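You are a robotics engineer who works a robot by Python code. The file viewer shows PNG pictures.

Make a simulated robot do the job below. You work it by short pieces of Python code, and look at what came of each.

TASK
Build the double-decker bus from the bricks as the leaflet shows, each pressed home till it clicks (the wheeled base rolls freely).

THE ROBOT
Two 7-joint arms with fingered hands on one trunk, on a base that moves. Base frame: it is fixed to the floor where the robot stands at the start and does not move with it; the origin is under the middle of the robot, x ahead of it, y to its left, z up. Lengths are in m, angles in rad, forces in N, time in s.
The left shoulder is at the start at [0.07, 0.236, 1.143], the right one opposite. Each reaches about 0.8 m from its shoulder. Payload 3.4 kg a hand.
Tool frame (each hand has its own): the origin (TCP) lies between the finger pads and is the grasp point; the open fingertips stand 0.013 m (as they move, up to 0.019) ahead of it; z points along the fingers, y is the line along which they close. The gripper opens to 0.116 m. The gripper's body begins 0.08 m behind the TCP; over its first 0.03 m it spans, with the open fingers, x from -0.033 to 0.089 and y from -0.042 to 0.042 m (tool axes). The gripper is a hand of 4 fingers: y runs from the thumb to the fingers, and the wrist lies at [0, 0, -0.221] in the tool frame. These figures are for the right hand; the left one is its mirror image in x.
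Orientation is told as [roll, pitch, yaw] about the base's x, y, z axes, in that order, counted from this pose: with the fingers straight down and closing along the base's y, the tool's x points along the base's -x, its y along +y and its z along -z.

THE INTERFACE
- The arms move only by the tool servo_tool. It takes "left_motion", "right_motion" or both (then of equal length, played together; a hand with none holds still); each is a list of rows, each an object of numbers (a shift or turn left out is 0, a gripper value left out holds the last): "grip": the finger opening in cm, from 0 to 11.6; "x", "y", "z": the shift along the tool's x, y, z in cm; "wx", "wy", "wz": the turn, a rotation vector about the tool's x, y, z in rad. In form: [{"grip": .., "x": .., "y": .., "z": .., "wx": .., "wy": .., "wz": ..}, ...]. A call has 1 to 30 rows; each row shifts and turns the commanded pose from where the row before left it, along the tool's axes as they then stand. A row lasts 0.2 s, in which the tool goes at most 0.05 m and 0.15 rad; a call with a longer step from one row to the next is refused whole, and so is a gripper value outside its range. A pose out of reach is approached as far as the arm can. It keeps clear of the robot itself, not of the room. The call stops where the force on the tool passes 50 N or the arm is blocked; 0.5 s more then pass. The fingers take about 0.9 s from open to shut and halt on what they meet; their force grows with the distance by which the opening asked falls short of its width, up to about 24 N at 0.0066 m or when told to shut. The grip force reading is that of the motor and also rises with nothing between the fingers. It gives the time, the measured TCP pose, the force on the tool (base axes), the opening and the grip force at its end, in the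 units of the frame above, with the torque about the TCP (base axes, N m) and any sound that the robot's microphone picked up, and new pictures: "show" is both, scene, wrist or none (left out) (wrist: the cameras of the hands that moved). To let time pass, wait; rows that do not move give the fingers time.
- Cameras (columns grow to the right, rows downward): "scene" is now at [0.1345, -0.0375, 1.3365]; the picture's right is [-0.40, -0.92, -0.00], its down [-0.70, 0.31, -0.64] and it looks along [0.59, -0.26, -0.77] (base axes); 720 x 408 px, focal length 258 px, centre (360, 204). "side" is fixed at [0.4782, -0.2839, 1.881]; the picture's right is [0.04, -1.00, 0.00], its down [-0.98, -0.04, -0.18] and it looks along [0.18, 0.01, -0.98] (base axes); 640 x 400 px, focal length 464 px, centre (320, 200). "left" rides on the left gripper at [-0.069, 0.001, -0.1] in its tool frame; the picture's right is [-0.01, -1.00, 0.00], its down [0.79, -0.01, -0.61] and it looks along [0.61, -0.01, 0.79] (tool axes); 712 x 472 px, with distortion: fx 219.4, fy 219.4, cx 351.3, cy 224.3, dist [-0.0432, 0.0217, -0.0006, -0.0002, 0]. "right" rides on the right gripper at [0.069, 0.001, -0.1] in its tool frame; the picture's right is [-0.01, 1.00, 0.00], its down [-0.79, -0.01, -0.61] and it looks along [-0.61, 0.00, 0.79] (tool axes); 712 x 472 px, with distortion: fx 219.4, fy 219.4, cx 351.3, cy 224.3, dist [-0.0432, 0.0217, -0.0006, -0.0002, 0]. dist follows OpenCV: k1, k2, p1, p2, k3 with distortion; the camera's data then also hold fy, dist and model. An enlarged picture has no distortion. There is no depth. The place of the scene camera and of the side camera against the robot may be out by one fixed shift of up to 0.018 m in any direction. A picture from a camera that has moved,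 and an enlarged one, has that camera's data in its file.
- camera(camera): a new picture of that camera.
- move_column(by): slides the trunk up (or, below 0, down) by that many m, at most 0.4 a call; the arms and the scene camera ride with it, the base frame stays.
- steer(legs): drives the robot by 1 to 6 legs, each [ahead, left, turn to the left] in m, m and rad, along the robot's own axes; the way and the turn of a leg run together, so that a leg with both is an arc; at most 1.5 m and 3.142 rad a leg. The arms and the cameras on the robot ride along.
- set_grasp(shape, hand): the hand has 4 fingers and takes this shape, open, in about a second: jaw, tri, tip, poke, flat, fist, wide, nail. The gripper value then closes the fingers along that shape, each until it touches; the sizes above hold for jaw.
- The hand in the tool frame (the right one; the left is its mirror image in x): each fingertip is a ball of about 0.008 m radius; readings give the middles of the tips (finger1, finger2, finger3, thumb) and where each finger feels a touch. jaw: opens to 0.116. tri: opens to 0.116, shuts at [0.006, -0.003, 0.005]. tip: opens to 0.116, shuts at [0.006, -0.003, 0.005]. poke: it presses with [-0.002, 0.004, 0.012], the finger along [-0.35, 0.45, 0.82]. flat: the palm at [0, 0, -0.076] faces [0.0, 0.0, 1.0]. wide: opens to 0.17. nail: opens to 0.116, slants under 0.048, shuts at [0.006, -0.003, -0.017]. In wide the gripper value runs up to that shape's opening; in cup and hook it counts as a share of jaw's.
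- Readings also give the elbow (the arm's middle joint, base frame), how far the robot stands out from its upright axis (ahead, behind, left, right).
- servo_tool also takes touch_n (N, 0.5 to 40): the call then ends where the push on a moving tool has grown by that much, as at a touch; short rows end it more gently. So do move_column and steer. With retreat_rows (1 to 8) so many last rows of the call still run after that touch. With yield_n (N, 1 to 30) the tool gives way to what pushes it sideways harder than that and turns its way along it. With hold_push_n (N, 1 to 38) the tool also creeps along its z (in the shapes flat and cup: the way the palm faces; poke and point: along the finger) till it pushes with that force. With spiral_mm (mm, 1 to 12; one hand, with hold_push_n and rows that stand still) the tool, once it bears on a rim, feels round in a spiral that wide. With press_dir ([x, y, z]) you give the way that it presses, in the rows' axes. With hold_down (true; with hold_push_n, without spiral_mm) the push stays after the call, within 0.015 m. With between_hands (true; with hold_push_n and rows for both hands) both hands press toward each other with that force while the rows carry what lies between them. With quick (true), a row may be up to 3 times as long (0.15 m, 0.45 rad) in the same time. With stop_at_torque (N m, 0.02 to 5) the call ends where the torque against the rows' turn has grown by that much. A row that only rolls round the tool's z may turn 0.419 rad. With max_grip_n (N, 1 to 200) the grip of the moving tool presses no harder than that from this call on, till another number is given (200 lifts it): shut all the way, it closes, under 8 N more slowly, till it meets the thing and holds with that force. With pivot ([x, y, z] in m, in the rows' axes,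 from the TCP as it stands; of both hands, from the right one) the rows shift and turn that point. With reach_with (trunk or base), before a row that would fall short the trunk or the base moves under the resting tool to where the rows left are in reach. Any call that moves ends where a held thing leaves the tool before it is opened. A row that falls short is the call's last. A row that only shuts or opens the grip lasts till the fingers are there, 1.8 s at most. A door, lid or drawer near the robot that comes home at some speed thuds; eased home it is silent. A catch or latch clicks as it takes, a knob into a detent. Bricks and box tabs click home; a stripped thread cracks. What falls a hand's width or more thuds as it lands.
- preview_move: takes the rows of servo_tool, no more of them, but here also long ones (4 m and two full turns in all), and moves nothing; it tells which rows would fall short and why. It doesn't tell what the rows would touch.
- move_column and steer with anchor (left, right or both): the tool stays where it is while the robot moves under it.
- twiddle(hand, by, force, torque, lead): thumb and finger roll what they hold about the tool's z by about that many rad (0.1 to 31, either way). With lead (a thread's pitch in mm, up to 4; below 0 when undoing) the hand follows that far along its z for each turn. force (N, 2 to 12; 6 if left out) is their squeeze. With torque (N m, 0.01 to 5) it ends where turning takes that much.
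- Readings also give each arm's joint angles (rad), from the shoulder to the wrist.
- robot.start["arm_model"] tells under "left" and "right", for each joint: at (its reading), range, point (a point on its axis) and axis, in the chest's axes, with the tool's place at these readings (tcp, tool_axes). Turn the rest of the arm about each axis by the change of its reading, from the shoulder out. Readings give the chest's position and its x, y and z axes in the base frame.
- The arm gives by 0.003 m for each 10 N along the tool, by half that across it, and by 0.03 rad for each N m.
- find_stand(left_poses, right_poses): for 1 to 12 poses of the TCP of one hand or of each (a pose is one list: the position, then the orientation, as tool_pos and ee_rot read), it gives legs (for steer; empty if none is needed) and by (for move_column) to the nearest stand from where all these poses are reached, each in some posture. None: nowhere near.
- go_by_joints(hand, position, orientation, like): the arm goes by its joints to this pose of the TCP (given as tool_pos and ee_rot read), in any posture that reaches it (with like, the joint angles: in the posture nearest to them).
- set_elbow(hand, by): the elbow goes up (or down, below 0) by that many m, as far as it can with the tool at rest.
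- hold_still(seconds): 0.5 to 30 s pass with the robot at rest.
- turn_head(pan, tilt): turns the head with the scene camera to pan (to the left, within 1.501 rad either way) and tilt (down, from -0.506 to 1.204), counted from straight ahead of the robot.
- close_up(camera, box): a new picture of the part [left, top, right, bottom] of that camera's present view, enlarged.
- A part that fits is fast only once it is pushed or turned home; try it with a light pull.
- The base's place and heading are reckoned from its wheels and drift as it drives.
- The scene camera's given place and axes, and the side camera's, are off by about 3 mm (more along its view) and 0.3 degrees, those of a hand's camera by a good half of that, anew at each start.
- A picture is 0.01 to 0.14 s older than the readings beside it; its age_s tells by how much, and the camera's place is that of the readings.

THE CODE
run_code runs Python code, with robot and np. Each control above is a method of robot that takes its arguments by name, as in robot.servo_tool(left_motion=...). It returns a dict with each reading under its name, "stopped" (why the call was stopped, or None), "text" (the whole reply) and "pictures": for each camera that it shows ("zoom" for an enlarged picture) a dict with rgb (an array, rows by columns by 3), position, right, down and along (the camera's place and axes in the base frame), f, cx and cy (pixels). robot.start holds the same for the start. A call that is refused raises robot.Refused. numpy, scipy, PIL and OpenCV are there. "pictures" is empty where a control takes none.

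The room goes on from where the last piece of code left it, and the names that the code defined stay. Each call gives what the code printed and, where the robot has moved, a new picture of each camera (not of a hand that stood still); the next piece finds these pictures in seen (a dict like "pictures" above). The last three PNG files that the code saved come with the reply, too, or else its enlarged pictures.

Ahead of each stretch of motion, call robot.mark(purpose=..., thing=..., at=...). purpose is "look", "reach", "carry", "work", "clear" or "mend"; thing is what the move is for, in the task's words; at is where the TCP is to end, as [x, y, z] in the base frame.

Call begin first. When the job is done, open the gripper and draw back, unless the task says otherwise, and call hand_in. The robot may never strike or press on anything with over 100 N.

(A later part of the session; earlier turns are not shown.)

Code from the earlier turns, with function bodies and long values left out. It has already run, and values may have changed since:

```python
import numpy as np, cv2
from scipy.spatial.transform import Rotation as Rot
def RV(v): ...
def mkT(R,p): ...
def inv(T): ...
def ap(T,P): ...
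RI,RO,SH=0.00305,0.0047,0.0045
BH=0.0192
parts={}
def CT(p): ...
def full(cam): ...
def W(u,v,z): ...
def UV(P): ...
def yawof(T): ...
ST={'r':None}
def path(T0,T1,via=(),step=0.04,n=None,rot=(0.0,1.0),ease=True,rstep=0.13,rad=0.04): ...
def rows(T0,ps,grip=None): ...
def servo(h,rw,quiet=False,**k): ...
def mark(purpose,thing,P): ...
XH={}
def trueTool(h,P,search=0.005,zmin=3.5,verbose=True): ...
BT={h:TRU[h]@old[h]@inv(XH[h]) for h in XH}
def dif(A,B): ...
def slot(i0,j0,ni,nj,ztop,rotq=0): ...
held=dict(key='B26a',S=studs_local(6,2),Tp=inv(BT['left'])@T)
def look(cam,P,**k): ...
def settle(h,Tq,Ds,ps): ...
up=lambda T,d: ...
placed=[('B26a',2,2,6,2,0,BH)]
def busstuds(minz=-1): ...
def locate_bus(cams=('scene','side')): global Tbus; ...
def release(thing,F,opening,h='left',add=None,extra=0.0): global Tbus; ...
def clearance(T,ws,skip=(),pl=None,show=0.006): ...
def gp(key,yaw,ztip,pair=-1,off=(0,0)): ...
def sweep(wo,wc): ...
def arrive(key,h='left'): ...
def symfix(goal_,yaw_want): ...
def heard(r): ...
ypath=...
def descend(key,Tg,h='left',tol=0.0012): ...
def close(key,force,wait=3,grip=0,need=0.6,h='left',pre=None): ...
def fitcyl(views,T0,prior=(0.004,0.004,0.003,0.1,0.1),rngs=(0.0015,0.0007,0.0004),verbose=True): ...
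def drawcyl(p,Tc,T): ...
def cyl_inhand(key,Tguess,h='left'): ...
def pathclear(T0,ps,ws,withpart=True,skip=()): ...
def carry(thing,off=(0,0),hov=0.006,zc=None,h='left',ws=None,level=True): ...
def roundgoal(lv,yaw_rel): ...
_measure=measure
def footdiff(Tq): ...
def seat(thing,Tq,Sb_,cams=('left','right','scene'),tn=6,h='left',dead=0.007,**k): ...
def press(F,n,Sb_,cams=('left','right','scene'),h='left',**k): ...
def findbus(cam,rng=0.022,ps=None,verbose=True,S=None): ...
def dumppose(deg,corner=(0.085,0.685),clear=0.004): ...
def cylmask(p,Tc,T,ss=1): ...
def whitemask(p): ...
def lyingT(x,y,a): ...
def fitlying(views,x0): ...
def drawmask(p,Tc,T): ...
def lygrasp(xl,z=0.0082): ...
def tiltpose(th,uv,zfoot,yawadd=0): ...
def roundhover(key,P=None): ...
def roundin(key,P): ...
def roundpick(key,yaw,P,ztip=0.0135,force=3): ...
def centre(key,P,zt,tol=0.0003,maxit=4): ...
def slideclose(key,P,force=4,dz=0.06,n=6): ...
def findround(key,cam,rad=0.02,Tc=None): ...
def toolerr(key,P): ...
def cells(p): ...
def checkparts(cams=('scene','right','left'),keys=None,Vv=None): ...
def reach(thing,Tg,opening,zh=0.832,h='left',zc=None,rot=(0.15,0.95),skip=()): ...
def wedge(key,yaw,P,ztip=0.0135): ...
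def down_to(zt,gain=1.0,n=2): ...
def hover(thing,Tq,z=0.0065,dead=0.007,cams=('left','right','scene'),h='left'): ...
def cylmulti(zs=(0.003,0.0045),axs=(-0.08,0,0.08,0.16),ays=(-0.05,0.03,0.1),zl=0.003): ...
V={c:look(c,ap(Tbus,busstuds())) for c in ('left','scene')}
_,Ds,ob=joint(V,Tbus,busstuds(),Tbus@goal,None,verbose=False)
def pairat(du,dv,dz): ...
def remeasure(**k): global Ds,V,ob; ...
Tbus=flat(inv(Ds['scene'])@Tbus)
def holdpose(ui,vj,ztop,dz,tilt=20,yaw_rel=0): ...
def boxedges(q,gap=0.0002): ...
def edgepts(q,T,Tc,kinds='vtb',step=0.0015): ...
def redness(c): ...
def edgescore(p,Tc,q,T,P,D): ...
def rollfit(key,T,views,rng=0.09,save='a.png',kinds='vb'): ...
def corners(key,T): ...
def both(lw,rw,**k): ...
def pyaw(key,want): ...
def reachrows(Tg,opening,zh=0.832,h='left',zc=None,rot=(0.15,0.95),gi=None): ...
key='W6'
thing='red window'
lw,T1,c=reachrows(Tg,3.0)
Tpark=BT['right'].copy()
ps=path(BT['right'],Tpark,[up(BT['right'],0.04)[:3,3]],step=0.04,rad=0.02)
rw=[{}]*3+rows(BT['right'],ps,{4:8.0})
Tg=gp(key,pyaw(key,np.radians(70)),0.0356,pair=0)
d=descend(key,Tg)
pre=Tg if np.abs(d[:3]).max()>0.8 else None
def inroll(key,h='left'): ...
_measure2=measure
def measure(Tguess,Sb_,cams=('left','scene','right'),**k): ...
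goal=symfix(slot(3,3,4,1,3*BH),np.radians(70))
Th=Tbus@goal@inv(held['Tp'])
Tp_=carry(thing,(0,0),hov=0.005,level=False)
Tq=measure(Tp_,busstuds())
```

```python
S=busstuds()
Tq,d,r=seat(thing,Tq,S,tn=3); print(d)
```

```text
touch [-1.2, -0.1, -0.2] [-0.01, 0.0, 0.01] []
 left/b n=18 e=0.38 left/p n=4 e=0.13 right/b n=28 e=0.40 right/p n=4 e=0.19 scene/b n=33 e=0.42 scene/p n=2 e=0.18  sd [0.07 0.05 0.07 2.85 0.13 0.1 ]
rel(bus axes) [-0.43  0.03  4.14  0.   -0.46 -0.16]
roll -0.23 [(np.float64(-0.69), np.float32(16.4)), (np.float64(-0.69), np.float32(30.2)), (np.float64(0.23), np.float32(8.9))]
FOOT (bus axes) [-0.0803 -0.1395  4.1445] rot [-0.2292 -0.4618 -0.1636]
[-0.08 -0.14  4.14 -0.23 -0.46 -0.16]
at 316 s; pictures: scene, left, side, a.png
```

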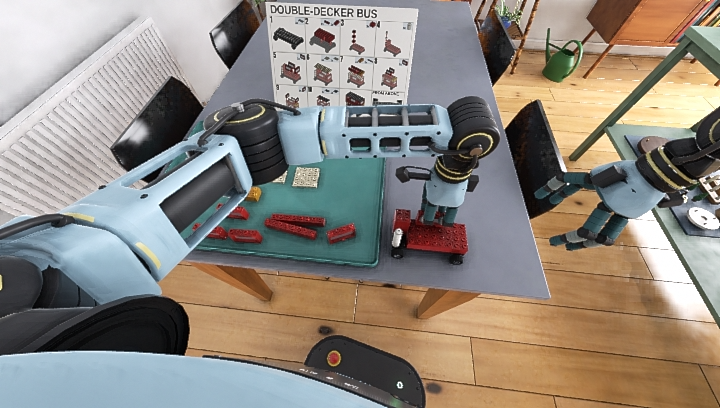

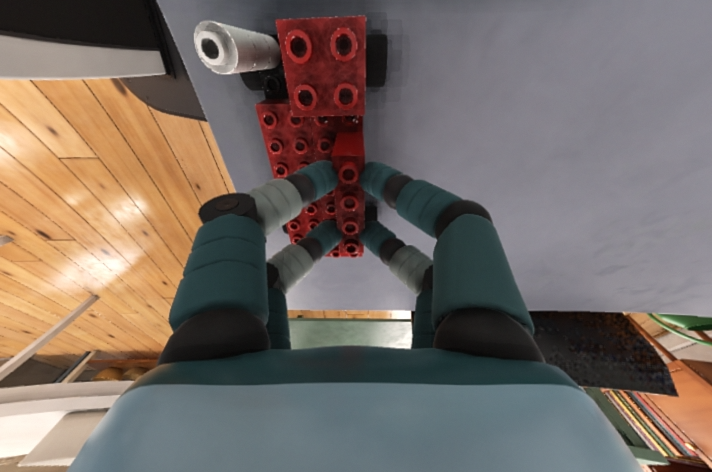

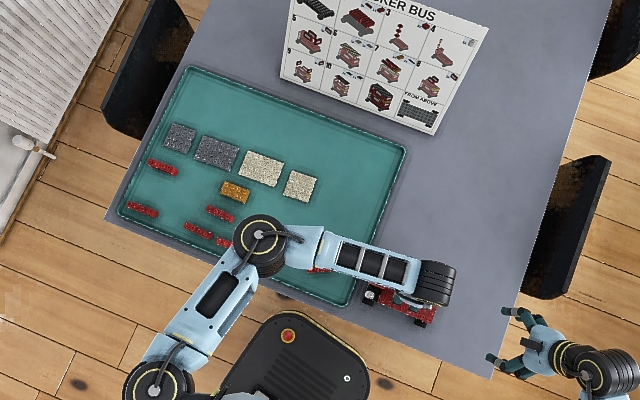

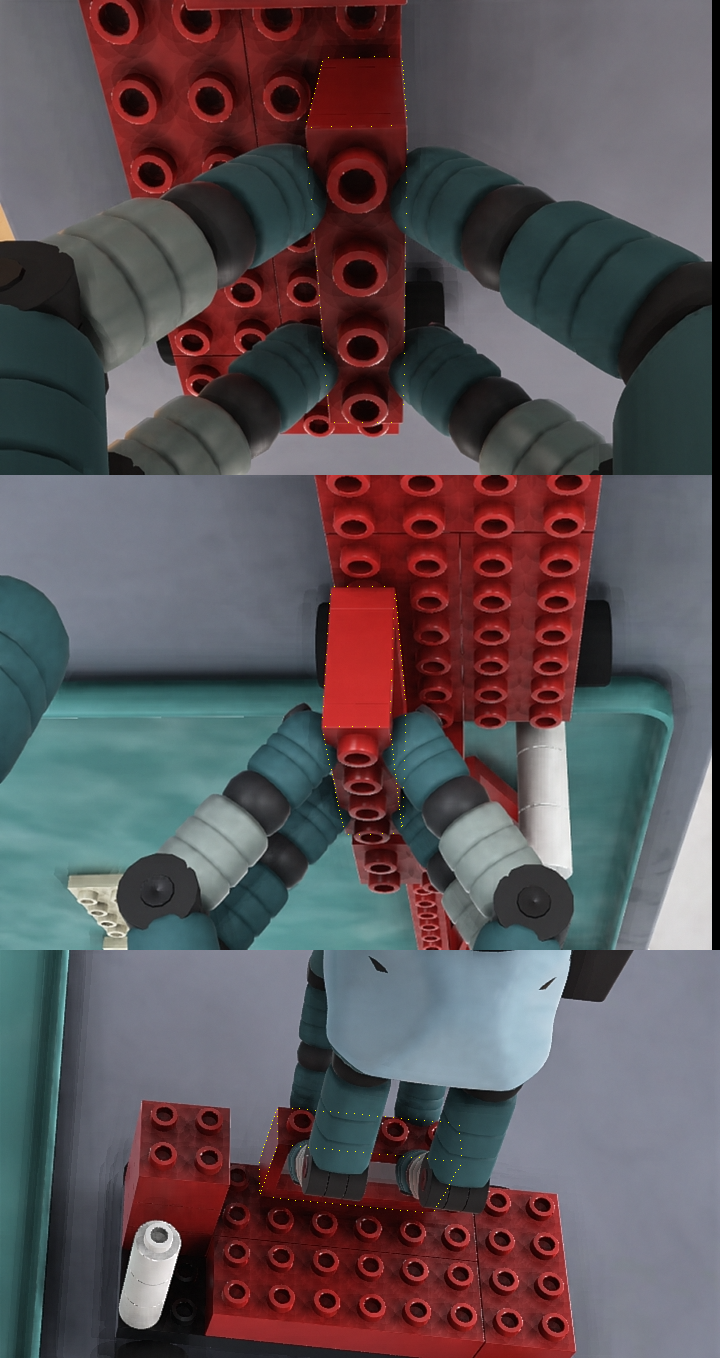

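```python
Tq,d,r=press(18,5,S); print(d)
settle('left',Tq,Ds,V['left']); print(held['Tp'][:3,3]*1000, r['left_fingertips'])
print({c:dif(Tbus,inv(Ds[c])@Tbus) for c in Ds if c=='scene'})
```

```text
left t=318.0 uvz [0.288  0.6218 0.8497] rp [0.021 0.013] yaw 68.10 F [1.5, -0.5, 18.1] M [0.05, -0.09, -0.01] w 0.0119 g 23.9 | left_touch: [[-0.0193, 0.0095, 0.004], [0.0185, 0.007, 0.0042], [0.0196, -0.0084, 0.0034], [-0.018, -0.0062, 0.0033]] ; left joints allow a turn about the tool's z of: [4.363, -1.571] ; heard: click
 left/b n=19 e=0.52 left/p n=4 e=0.11 right/b n=28 e=0.39 right/p n=4 e=0.15 scene/b n=33 e=0.40 scene/p n=2 e=0.15  sd [0.06 0.04 0.07 2.85 0.13 0.09]
rel(bus axes) [-0.05 -0.31  0.15  0.   -0.09 -0.07]
roll 0.11 [(np.float64(-0.23), np.float32(16.8)), (np.float64(0.11), np.float32(30.0)), (np.float64(0.69), np.float32(5.0))]
FOOT (bus axes) [ 0.0208 -0.2202  0.154 ] rot [ 0.1146 -0.0943 -0.0683]
[ 0.02 -0.22  0.15  0.11 -0.09 -0.07]
[ 0.4323  0.4434 -5.0556] [[-0.0192, 0.0137, 0.0047], [0.0183, 0.0123, 0.0043], [0.0192, -0.0128, 0.0026], [-0.0181, -0.0108, 0.0036]]
{'scene': array([-0.62, -0.24, -0.34, -0.08, -0.11,  0.05])}
at 318 s; pictures: scene, left, side, a.png
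```

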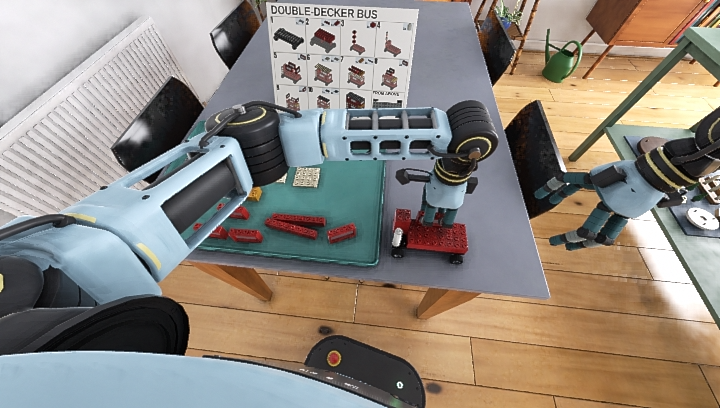

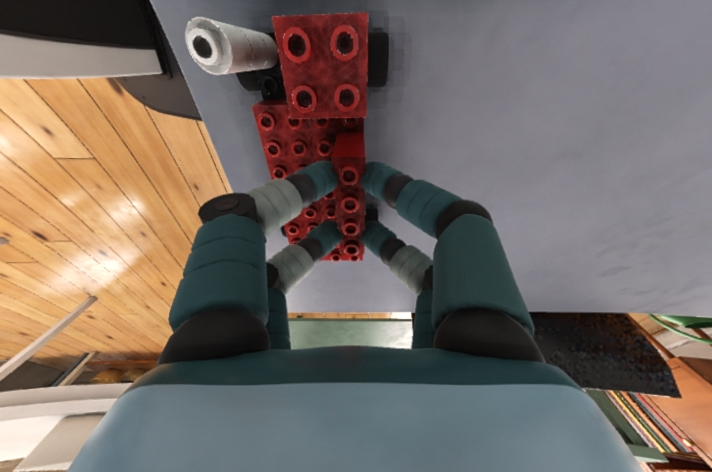

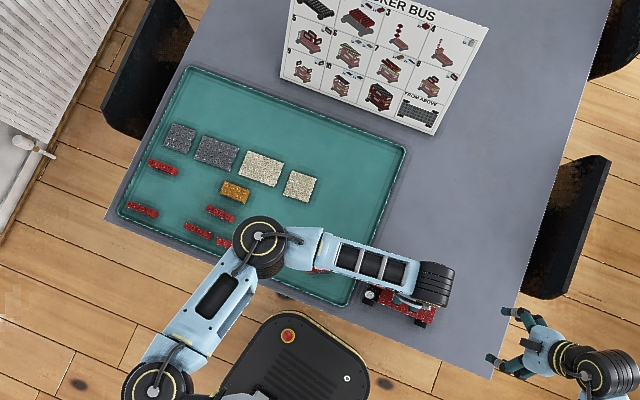

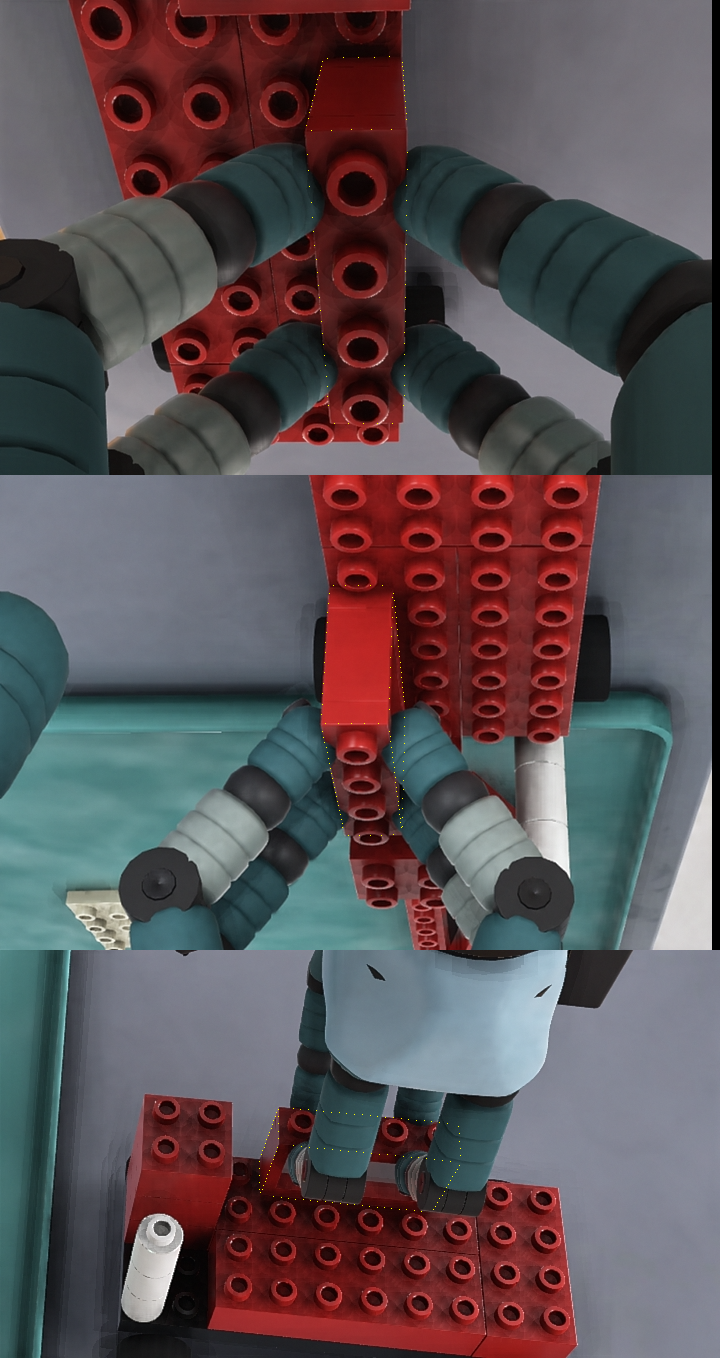

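```python
Tq,d,r=press(26,3,S); print(d)
settle('left',Tq,Ds,V['left']); print(held['Tp'][:3,3]*1000)
if abs(d[2])<0.4:
    ok=release(thing,26,2.8,add=(key,3,3,4,1,BH,3*BH))
```

```text
left t=319.0 uvz [0.289  0.6234 0.8476] rp [0.021 0.015] yaw 68.10 F [0.6, -0.4, 25.0] M [0.06, 0.06, 0.0] w 0.0129 g 23.8 | left_touch: [[-0.019, 0.0092, 0.0033], [0.0176, 0.0082, 0.0037], [0.0196, -0.0081, 0.0027], [-0.0182, -0.0058, 0.0037]] ; left joints allow a turn about the tool's z of: [4.363, -1.571]
 left/b n=19 e=0.50 left/p n=4 e=0.11 right/b n=29 e=0.41 right/p n=4 e=0.15 scene/b n=33 e=0.38 scene/p n=2 e=0.21  sd [0.06 0.04 0.07 2.85 0.13 0.09]
rel(bus axes) [-0.06 -0.29  0.14  0.   -0.07 -0.04]
roll 0.11 [(np.float64(0.0), np.float32(17.3)), (np.float64(0.23), np.float32(30.5)), (np.float64(0.57), np.float32(4.4))]
FOOT (bus axes) [-0.0043 -0.2086  0.1376] rot [ 0.1146 -0.0724 -0.039 ]
[-0.   -0.21  0.14  0.11 -0.07 -0.04]
[ 0.4409  0.8012 -5.6322]
left t=320.5 uvz [0.2879 0.6222 0.8478] rp [0.025 0.013] yaw 68.15 F [0.0, 0.4, -0.4] M [-0.01, 0.0, 0.04] w 0.0288 g 0.0 | left joints allow a turn about the tool's z of: [4.363, -1.571]
[[-0.0192, 0.0215, 0.0031], [0.0183, 0.0215, 0.0038], [0.019, -0.022, 0.0048], [-0.0183, -0.0216, 0.005]]
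free
at 321 s; pictures: scene, left, side, a.png
```

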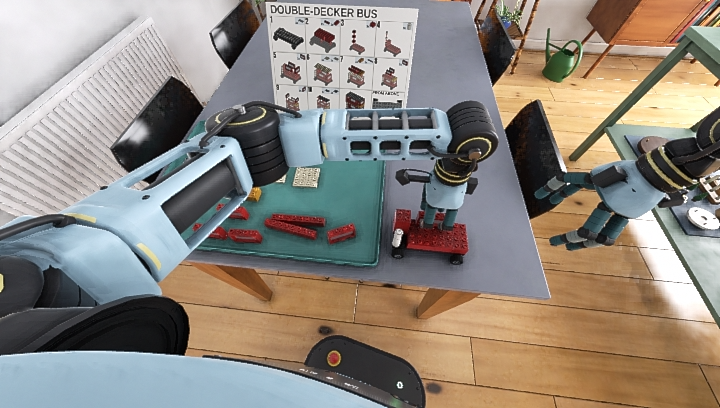

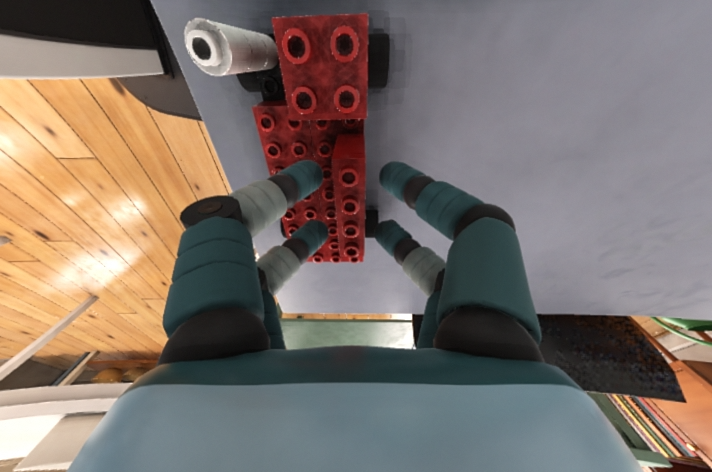

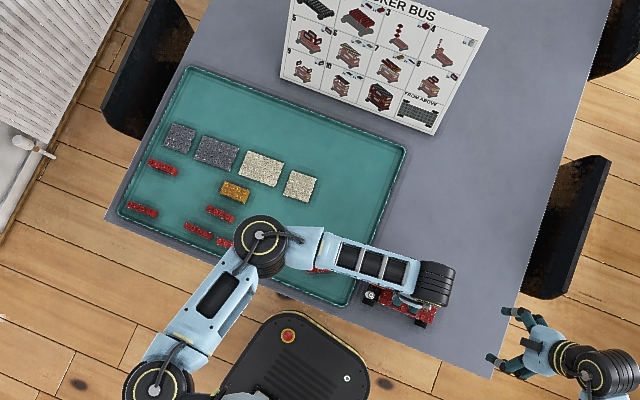

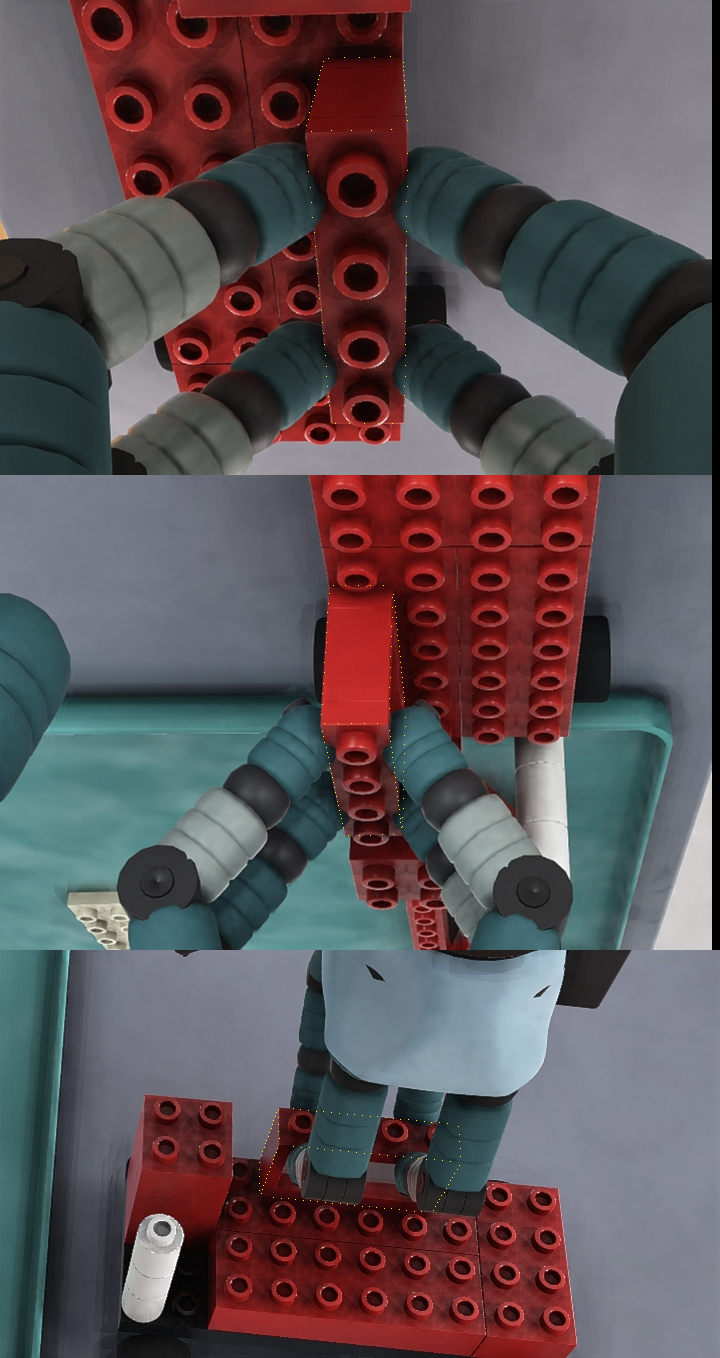

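```python
def pickwin(k,want=70,opening=3.0):
    global key,Tg
    key=k
    Tg=gp(key,pyaw(key,np.radians(want)),0.0356,pair=0)
    c=clearance(Tg,[(0.032,0.032),(0.008,0.008)],skip=[key]); print(c); assert min(list(c.values())+[9])>2
    lw,T1,c=reachrows(Tg,opening); assert c>0.002
    mark('reach',thing,Tg[:3,3])
    r=servo('left',lw); BT['left']=T1; assert not r['stopped']
    assert arrive(key)
    Tg=gp(key,pyaw(key,np.radians(want)),0.0356,pair=0)
    d=descend(key,Tg)
    pre=Tg if np.abs(d[:3]).max()>0.9 else None
    r=close(key,24,wait=3,grip=0.2,pre=pre)
    inroll(key)
pickwin('W5')
Vv=checkparts(('scene','right'),keys=['B26a','B26b','B24','Q3','W6'])
```

```text
{}
path 13 [(np.float64(14.3), '@W6', 0, 6), (np.float64(18.5), 'W5', 8, 9)]
left t=324.6 uvz [-0.1276  0.5603  0.8346] rp [ 0.007 -0.004] yaw 72.11 F [0.8, 0.5, -0.5] M [-0.04, -0.01, -0.01] w 0.0303 g 0.1 | left joints allow a turn about the tool's z of: [3.84, -2.094]
left pnp [-0.0015 -0.0012  0.0002 -0.0011  0.001   0.0012] 13 0.111
arrive [-1.64 -3.35 -2.79 -0.31 -0.19  0.27]
refit W5 4 0.07 [-0.08 -0.01  0.14 -0.   -0.01 -0.  ]
bus scene 36 0.15 peak 23.5/18.2 [0.2917 0.5975 0.796 ] [ 0.17  0.06 -0.85  0.01 -0.17 -0.02]
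bus side 36 0.18 peak 19.9/15.7 [0.2917 0.5971 0.7955] [ 0.14 -0.36 -1.43  0.25 -0.15  0.03]
left t=325.7 uvz [-0.1259  0.556   0.8035] rp [-0.002 -0.006] yaw 72.05 F [-0.7, 0.2, -0.4] M [0.02, 0.0, -0.02] w 0.0303 g 0.1 | left joints allow a turn about the tool's z of: [3.84, -1.92]
down [ 0.77  0.12  0.85  0.13 -0.25  0.28]
left t=327.3 uvz [-0.1258  0.5562  0.8035] rp [-0.004 -0.004] yaw 72.05 F [-0.8, 0.1, -0.4] M [-0.01, 0.0, 0.0] w 0.0127 g 24.2 | left_touch: [[-0.0189, 0.0099, 0.0033], [0.0178, 0.009, 0.0033], [0.0191, -0.0057, 0.0038], [-0.018, -0.0054, 0.0039]] ; left joints allow a turn about the tool's z of: [3.84, -1.92]
[[-0.0194, 0.0157, 0.0039], [0.0192, 0.0143, 0.0046], [0.019, -0.011, 0.0038], [-0.0179, -0.0102, 0.0032]]
inhand 4 0.05 [-0.38 -2.03  1.72 -0.    0.47  0.68]
in tool [-0.0012  0.0019 -0.0049]
roll 2.18 [(np.float64(2.18), np.float32(15.2))]
in tool [-1.1565  1.9036 -4.8944] axis [ 0.0045  0.0357 -0.9994]
B26a [-0.07 -0.25 -0.22 -0.11 -0.08  0.12]
B26b [ 0.    0.3   0.1  -0.59 -0.04 -0.02]
B24 [ 0.05  0.04 -0.12 -0.18  0.02  0.05]
Q3 [-0.06  0.06 -0.09 -0.18 -0.19  0.1 ]
W6 [ 0.07 -0.32  0.27 -0.   -0.14 -0.01]
at 327 s; pictures: scene, left, side, a.png
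```

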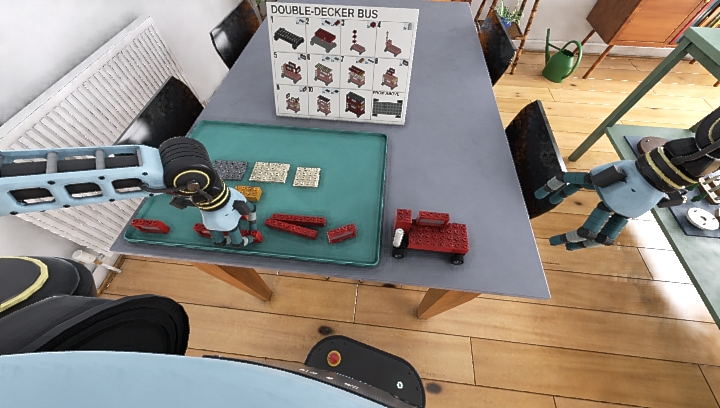

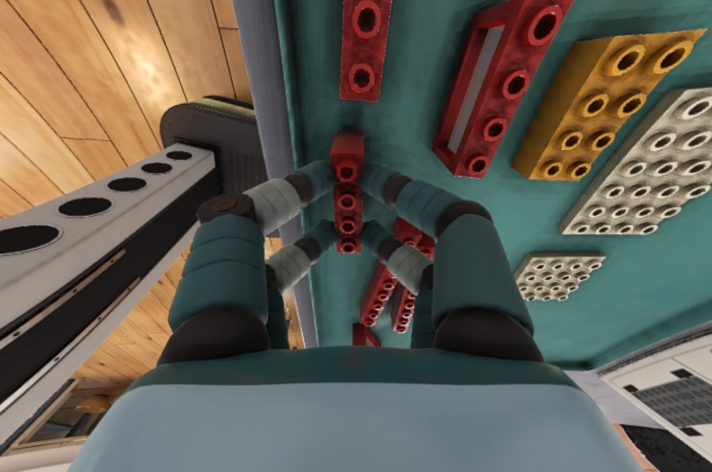

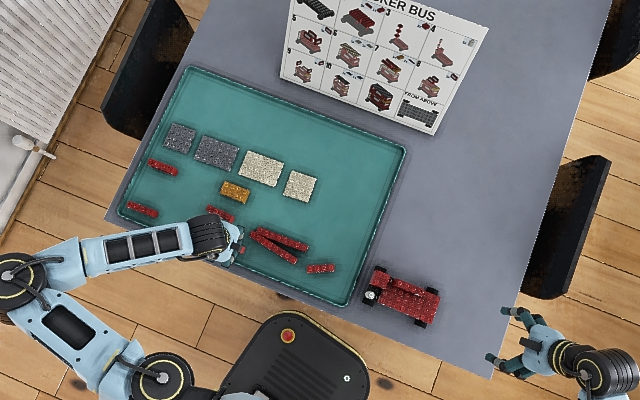

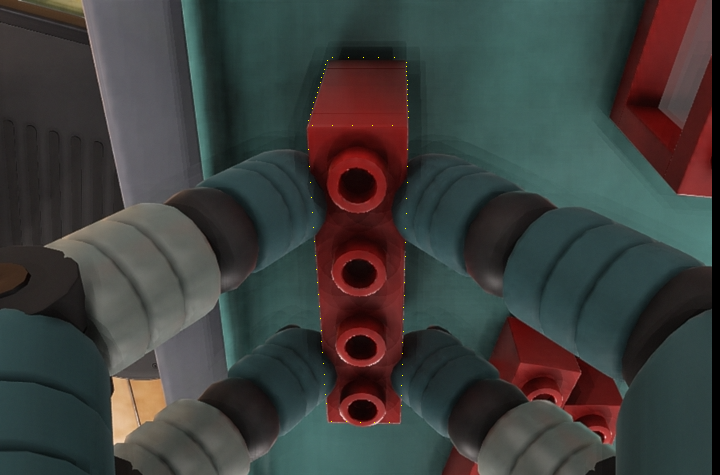

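```python
def fit_home(thing,Tq,F,n=6,tn=3,cams=('left','right','scene'),tol=0.6,S=None,zmax=4.4,**k):
    S=busstuds() if S is None else S
    for it in range(3):
        Tq,d,r=seat(thing,Tq,S,cams=cams,tn=tn,**k)
        if (abs(d[0])<tol and abs(d[1])<tol and d[2]<3.8) or (abs(d[0])<0.4 and abs(d[1])<0.4 and abs(d[5])<0.45 and d[2]<zmax): break
        if np.hypot(d[0],d[1])>3 or d[2]>5.5: return Tq,d,r,False
    else: return Tq,d,r,False
    if d[2]<0.4 and any('click' in l for l in heard(r)): return Tq,d,r,True
    Tq,d,r=press(F,n,S,cams=cams,**k)
    print({c:dif(Tbus,inv(Ds[c])@Tbus) for c in Ds if c=='scene'})
    return Tq,d,r,(abs(d[2])<0.45 and any('click' in l for l in heard(r)))
goal=symfix(slot(3,0,4,1,3*BH),np.radians(70))
Th=Tbus@goal@inv(held['Tp']); print(np.degrees(yawof(Th)),clearance(up(Th,-0.002),[(0.01,0.01),(0.028,0.028)],skip=[key]))
Tp_=carry(thing,(0,0),hov=0.005,level=False)
S=busstuds(); Tq=measure(Tp_,S)
d=footdiff(Tq)
if np.hypot(d[0],d[1])<4.5 and abs(d[3])<2:
    Tq,d,r,ok=fit_home(thing,Tq,26,n=6); print(d,ok)
```

```text
69.13013179229812 {'th-@W6': 1.0, 'f3-@W6': 1.6}
tilt [-2.05  0.26  0.  ]
path clearance (np.float64(0.005990826320299898), '@B26b', 13, 14)
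left t=331.4 uvz [0.2894 0.5772 0.8588] rp [0.034 0.011] yaw 69.41 F [0.8, 0.7, -0.6] M [0.0, 0.0, -0.01] w 0.0127 g 24.6 | left_touch: [[-0.0193, 0.0091, 0.004], [0.0173, 0.0091, 0.0035], [0.0186, -0.0071, 0.0038], [-0.0182, -0.0059, 0.004]] ; left joints allow a turn about the tool's z of: [4.538, -1.396]
 left/b n=18 e=0.63 left/p n=4 e=0.12 scene/b n=12 e=0.21 scene/p n=3 e=0.16 right/b n=26 e=0.54 right/p n=4 e=0.11  sd [0.06 0.04 0.07 2.85 0.13 0.09]
rel(bus axes) [-0.34  0.79  8.84  0.   -0.55  0.13]
roll -0.57 [(np.float64(-0.23), np.float32(15.8)), (np.float64(-0.69), np.float32(12.4)), (np.float64(-0.69), np.float32(26.2))]
FOOT (bus axes) [0.0698 0.3653 8.8404] rot [-0.573  -0.5475  0.1306]
touch [-0.8, 0.5, 0.1] [0.01, 0.03, 0.03] []
 left/b n=21 e=0.65 left/p n=4 e=0.14 right/b n=26 e=0.46 right/p n=4 e=0.12 scene/b n=15 e=0.18 scene/p n=3 e=0.18  sd [0.06 0.04 0.06 2.85 0.14 0.09]
rel(bus axes) [0.03 1.18 3.47 0.   0.07 0.03]
roll -1.15 [(np.float64(-0.8), np.float32(15.2)), (np.float64(-1.26), np.float32(26.8)), (np.float64(-1.26), np.float32(12.6))]
FOOT (bus axes) [-0.0259  0.3204  3.476 ] rot [-1.1459  0.0736  0.0276]
left t=334.8 uvz [0.2919 0.5762 0.8482] rp [0.021 0.005] yaw 69.41 F [-0.7, 0.1, 24.8] M [0.02, 0.01, -0.02] w 0.0127 g 23.7 | left_touch: [[-0.019, 0.0094, 0.004], [0.0191, 0.0088, 0.0027], [0.0192, -0.0071, 0.0027], [-0.0179, -0.0064, 0.0044]] ; left joints allow a turn about the tool's z of: [4.538, -1.396] ; heard: click
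 left/b n=19 e=0.55 left/p n=4 e=0.13 right/b n=24 e=0.41 right/p n=4 e=0.14 scene/b n=14 e=0.17 scene/p n=3 e=0.30  sd [0.05 0.04 0.06 2.85 0.14 0.09]
rel(bus axes) [-0.06  0.18  0.09  0.    0.   -0.03]
roll 0.34 [(np.float64(0.46), np.float32(17.5)), (np.float64(0.23), np.float32(25.3)), (np.float64(-0.46), np.float32(3.4))]
FOOT (bus axes) [-0.0591  0.4396  0.0874] rot [ 0.3438  0.0038 -0.0303]
{'scene': array([ 1.45, -0.67,  0.27,  0.07,  0.01,  0.09])}
[-0.06  0.44  0.09  0.34  0.   -0.03] True
at 335 s; pictures: scene, left, side, a.png
```

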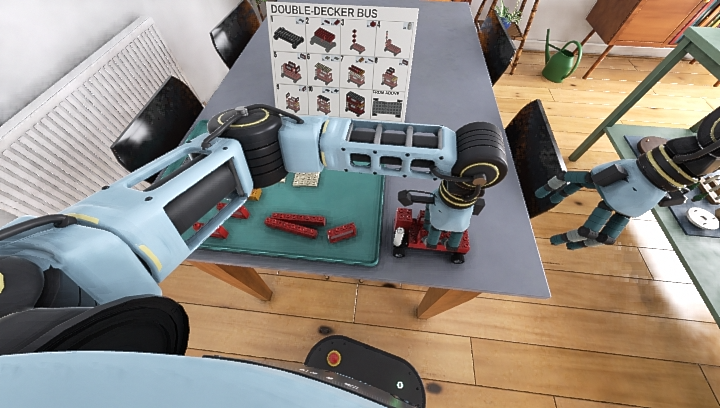

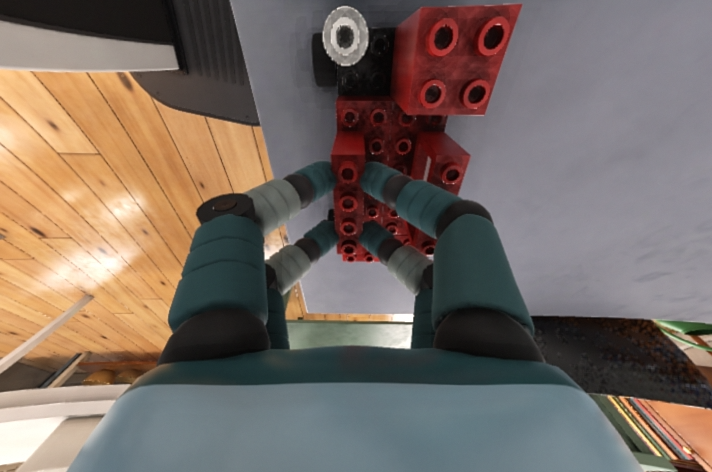

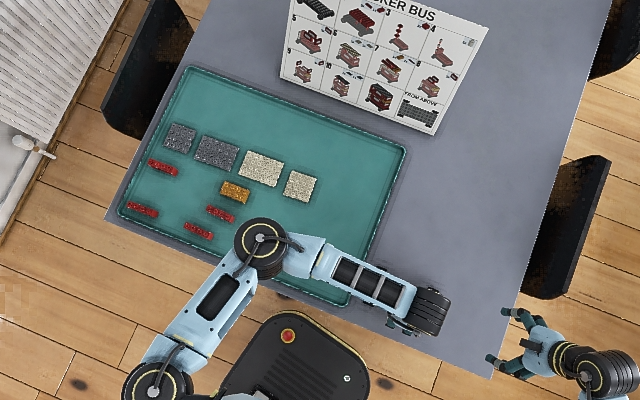

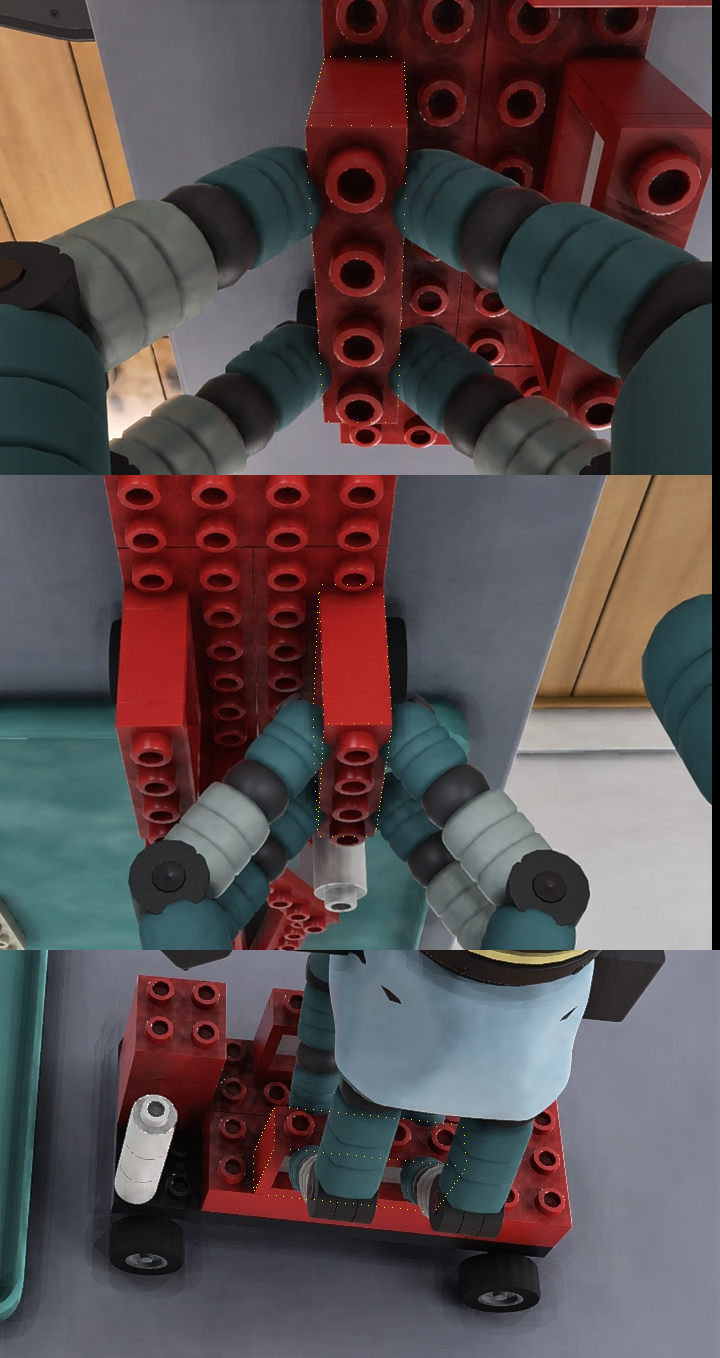

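```python
settle('left',Tq,Ds,V['left']); print(held['Tp'][:3,3]*1000)
print(clearance(BT['left'],[(0.024,0.024)],skip=[key]))
ok=release(thing,25,2.4,add=(key,3,0,4,1,BH,3*BH))
print(locate_bus())
Vv=checkparts(('left','scene','right'),keys=['B26a','B26b','B24','Q3','W6','W5'])
```

```text
[-0.8331  1.4967 -6.0279]
{'th-@W6': 3.4, 'f3-@W6': 3.9}
left t=336.5 uvz [0.2897 0.5781 0.8472] rp [ 0.026 -0.002] yaw 69.36 F [0.5, 0.7, -0.2] M [-0.01, -0.01, 0.01] w 0.0239 g 0.1 | left joints allow a turn about the tool's z of: [4.538, -1.396]
[[-0.019, 0.0199, 0.0048], [0.0191, 0.02, 0.0039], [0.0186, -0.0184, 0.0054], [-0.018, -0.0194, 0.004]]
free
bus scene 15 0.12 peak 8.1/4.2 [0.291  0.5969 0.7971] [-0.7  -0.62  0.18 -0.07 -0.04  0.09]
bus side 0 9 peak 0.2/0.2 [0.2905 0.5971 0.7969] [-1.2 -0.4  0.   0.   0.   0. ]
True
B26a [ 0.06 -0.18 -0.06  0.16 -0.11 -0.07]
B26b [ 0.02  0.12 -0.03  0.44 -0.05  0.01]
B24 [ 0.08 -0.07  0.02  0.16 -0.07 -0.08]
Q3 [ 0.07 -0.08 -0.16  0.14 -0.38  0.07]
W6 [-0.17 -0.33  0.21 -0.    0.32  0.06]
W5 [-0.07  0.14  0.12  0.   -0.05 -0.04]
at 337 s; pictures: scene, left, side, 1776_zoom.png, 1778_zoom.png, 1780_zoom.png
```

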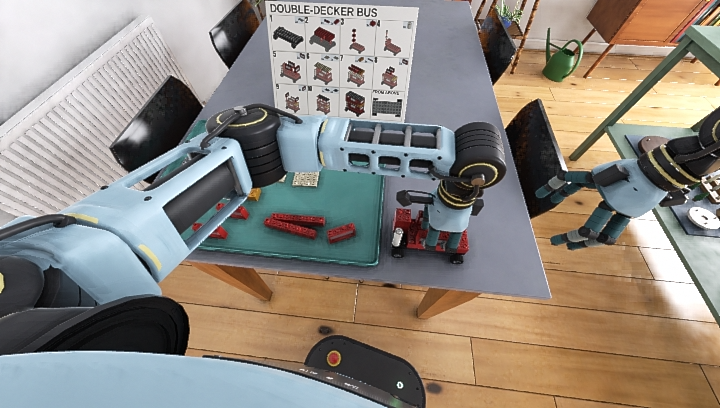

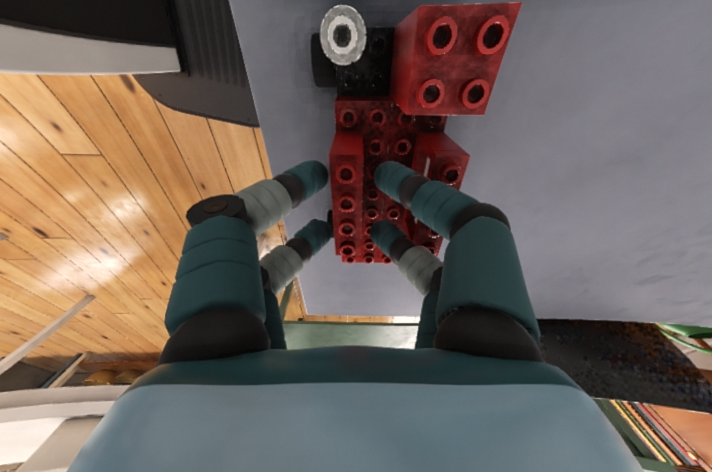

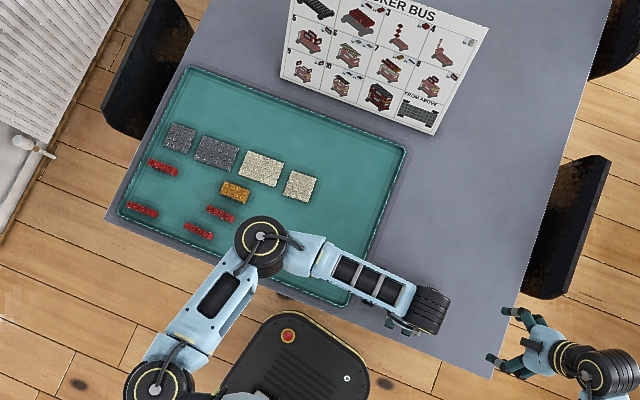

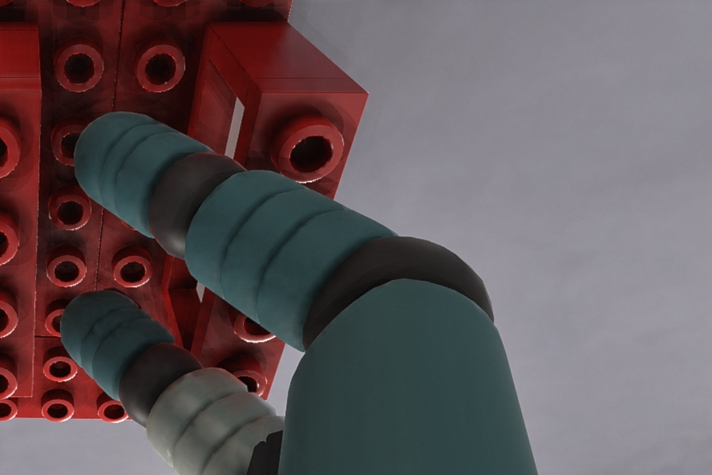

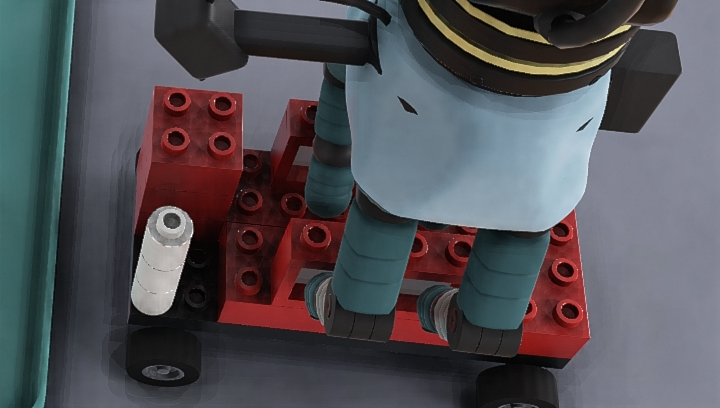

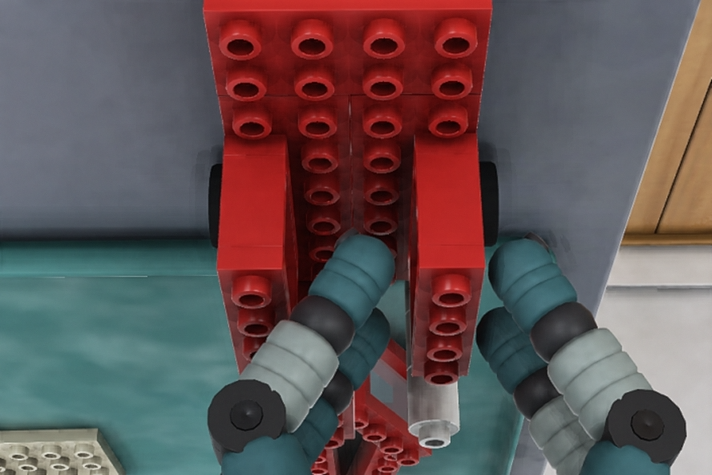

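```python
def sidehold(ui,vj,ztop,dz,back=0,phi=45,tilt=20):
    R=Tbus[:3,:3]@RV([np.radians(phi),0,0])@RV([0,np.radians(tilt),0])@np.diag([1,-1,-1.])
    return mkT(R,ap(Tbus,[ui,vj,ztop+0.008+dz])-R@[0.019,0.005,0.005+back])
for phi in (35,45):
  for tilt in (20,):
    Th_=sidehold(-0.024,-0.024,3*BH,0.0,phi=phi,tilt=tilt)
    print(phi,'tcp',UV(Th_[:3,3]),'wrist',UV(ap(Th_,[0,0,-0.221])),'cam',UV(ap(Th_,[0.069,0,-0.1])),'pads',[UV(ap(Th_,[a,b,0.005])) for a in (0.019,-0.019) for b in (0.005,-0.005)])
    Tw=sidehold(-0.024,-0.024,3*BH,0.025,back=0.03,phi=phi,tilt=tilt)
    ps=path(BT['right'],Tw,[W(0.42,0.52,0.93)],step=0.045)+path(Tw,Th_,n=3)
    pv=robot.preview_move(right_motion=rows(BT['right'],ps)); print(len(ps),pv['text'][:700])
```

```text
35 tcp [0.2509 0.5704 0.8745] wrist [0.3269 0.4515 1.0447] cam [0.3501 0.5304 0.9322] pads [array([0.2671, 0.5728, 0.8625]), array([0.267 , 0.581 , 0.8682]), array([0.2314, 0.5653, 0.8731]), array([0.2314, 0.5734, 0.8789])]
11 right hand would fall short: row 6, 7, 8 (row 6: the arm would meet the other arm; short by 0.007 m and 0.017 rad; another posture of the arm reaches the last pose; with reach_with the robot looks for a place from which the rows are in reach)
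right fingertips at the last pose, as now bent (base frame): [[0.417, -0.437, 0.84], [0.421, -0.401, 0.851], [0.495, -0.427, 0.906], [0.491, -0.463, 0.895]]
45 tcp [0.2509 0.5684 0.874 ] wrist [0.327  0.4218 1.0208] cam [0.3501 0.5189 0.9237] pads [array([0.2671, 0.5728, 0.8625]), array([0.267 , 0.5799, 0.8696]), array([0.2314, 0.5635, 0.8717]), array([0.2314, 0.5706, 0.8788])]
11 right hand would fall short: row 5, 6, 7, 8 (row 5: joint 4 at its end (1 is at the shoulder); short by 0.03 m and 0.087 rad; another posture of the arm reaches the last pose; with reach_with the robot looks for a place from which the rows are in reach)
right fingertips at the last pose, as now bent (base frame): [[0.421, -0.439, 0.835], [0.424, -0.402, 0.844], [0.488, -0.424, 0.912], [0.485, -0.461, 0.902]]
at 337 s; pictures: scene, side
```

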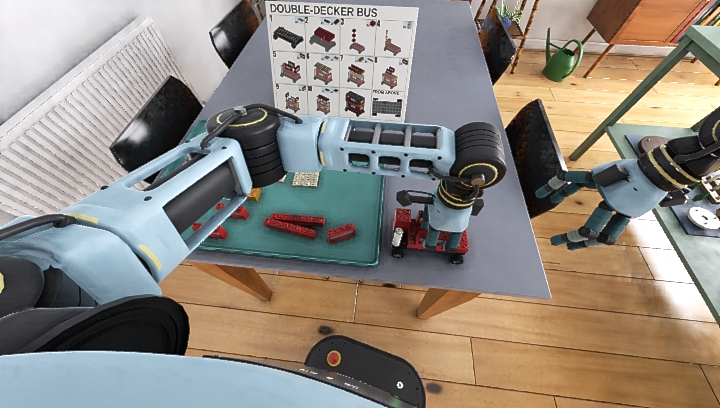

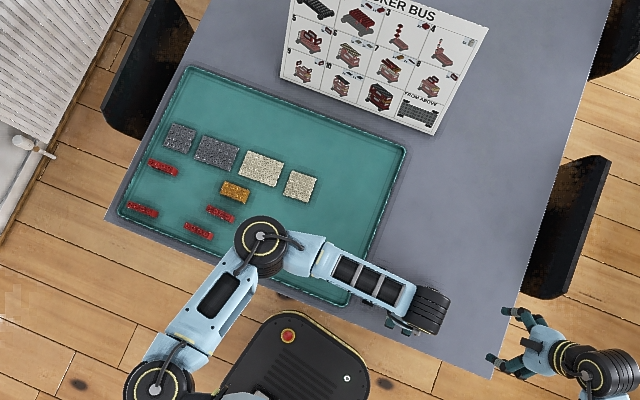

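```python
key='W7'; want=96
Tg=gp(key,pyaw(key,np.radians(want)),0.0356,pair=0)
print(clearance(Tg,[(0.032,0.032),(0.008,0.008)],skip=[key]))
lw,T1,c=reachrows(Tg,3.0)
PHI=42
Thov=sidehold(-0.024,-0.024,3*BH,0.016,phi=PHI)
via=W(0.36,0.585,0.925)
ps=path(BT['right'],Thov,[via,up(Thov,0.025)[:3,3]],step=0.04,rad=0.025,rot=(0.2,1))
rw=[{}]*3+rows(BT['right'],ps,{0:0})
n=max(len(lw),len(rw)); print(len(lw),len(rw))
pv=robot.preview_move(left_motion=lw+[{}]*(n-len(lw)),right_motion=rw+[{}]*(n-len(rw))); print(pv['text'][:700])
```

```text
{}
path 8 [(np.float64(11.3), '@W5', 0, 6), (np.float64(17.4), '@O3', 0, 4)]
8 12
every row is in reach
left fingertips at the last pose, as now bent (base frame): [[0.498, -0.273, 0.827], [0.502, -0.311, 0.827], [0.541, -0.306, 0.826], [0.537, -0.27, 0.827]]
right fingertips at the last pose, as now bent (base frame): [[0.42, -0.438, 0.852], [0.423, -0.401, 0.862], [0.491, -0.425, 0.926], [0.487, -0.462, 0.916]]
at 337 s; pictures: scene, side
```

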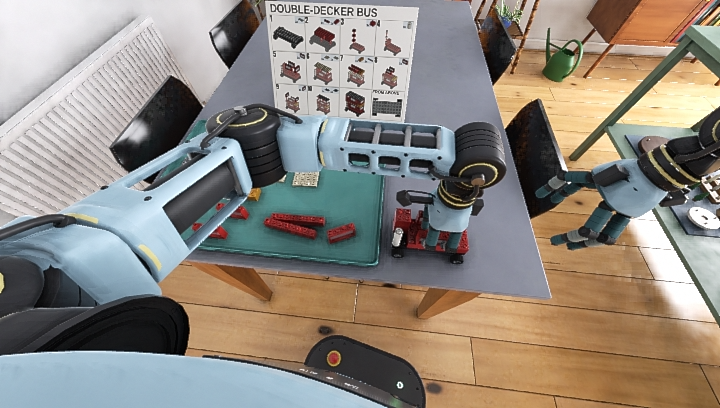

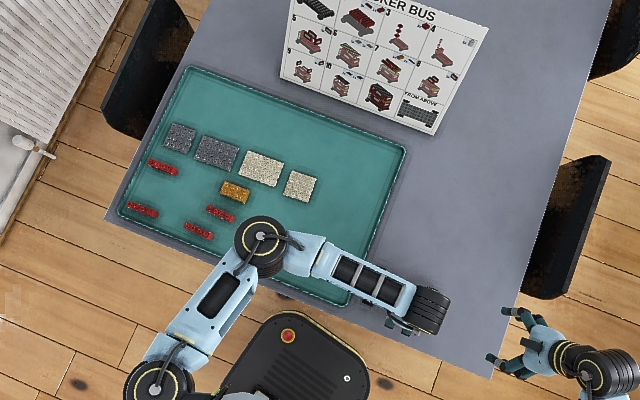

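```python
mark('reach',thing,Tg[:3,3])
r=both(lw,rw,max_grip_n=12); BT['left']=T1; BT['right']=Thov
print(arrive(key))
S=busstuds(); T=trueTool('right',ap(Tbus,S)); print(dif(Thov,T)); BT['right']=T
print(r['right_fingertips'],r['right_joint angles'])
```

```text
t 340.4 None L [-1.0, 0.6, -0.1] 0.0309 R [0.7, -0.5, -0.4] 0.0001 []
left pnp [-0.0009 -0.0011 -0.0002  0.0013 -0.0027  0.002 ] 10 0.072
arrive [ 2.75  0.72  1.53 -0.34  0.12  0.3 ]
refit W7 4 0.05 [-0.02  0.01  0.01  0.    0.   -0.01]
bus scene 5 0.13 peak 3.6/2.2 [0.2909 0.5965 0.7972] [-0.08 -0.43  0.34  0.07 -0.05 -0.32]
bus side 30 0.14 peak 15.8/12.1 [0.2911 0.5969 0.7964] [ 0.14  0.01 -0.52  0.06 -0.06 -0.  ]
True
right pnp [-0.0023  0.0004  0.0001 -0.0037 -0.005  -0.0092] 12 0.206
[-2.33 -1.06 -1.55  0.37  0.26  0.43]
[[0.0198, 0.0078, 0.0047], [-0.0192, 0.006, 0.0047], [-0.0192, -0.0071, 0.0043], [0.0189, -0.0042, 0.0044]] [0.742, 0.787, -1.223, 2.456, -2.712, 1.234, 1.176]
at 340 s; pictures: scene, right, left, side, 1796_zoom.png, 1798_zoom.png, 1799_zoom.png
```

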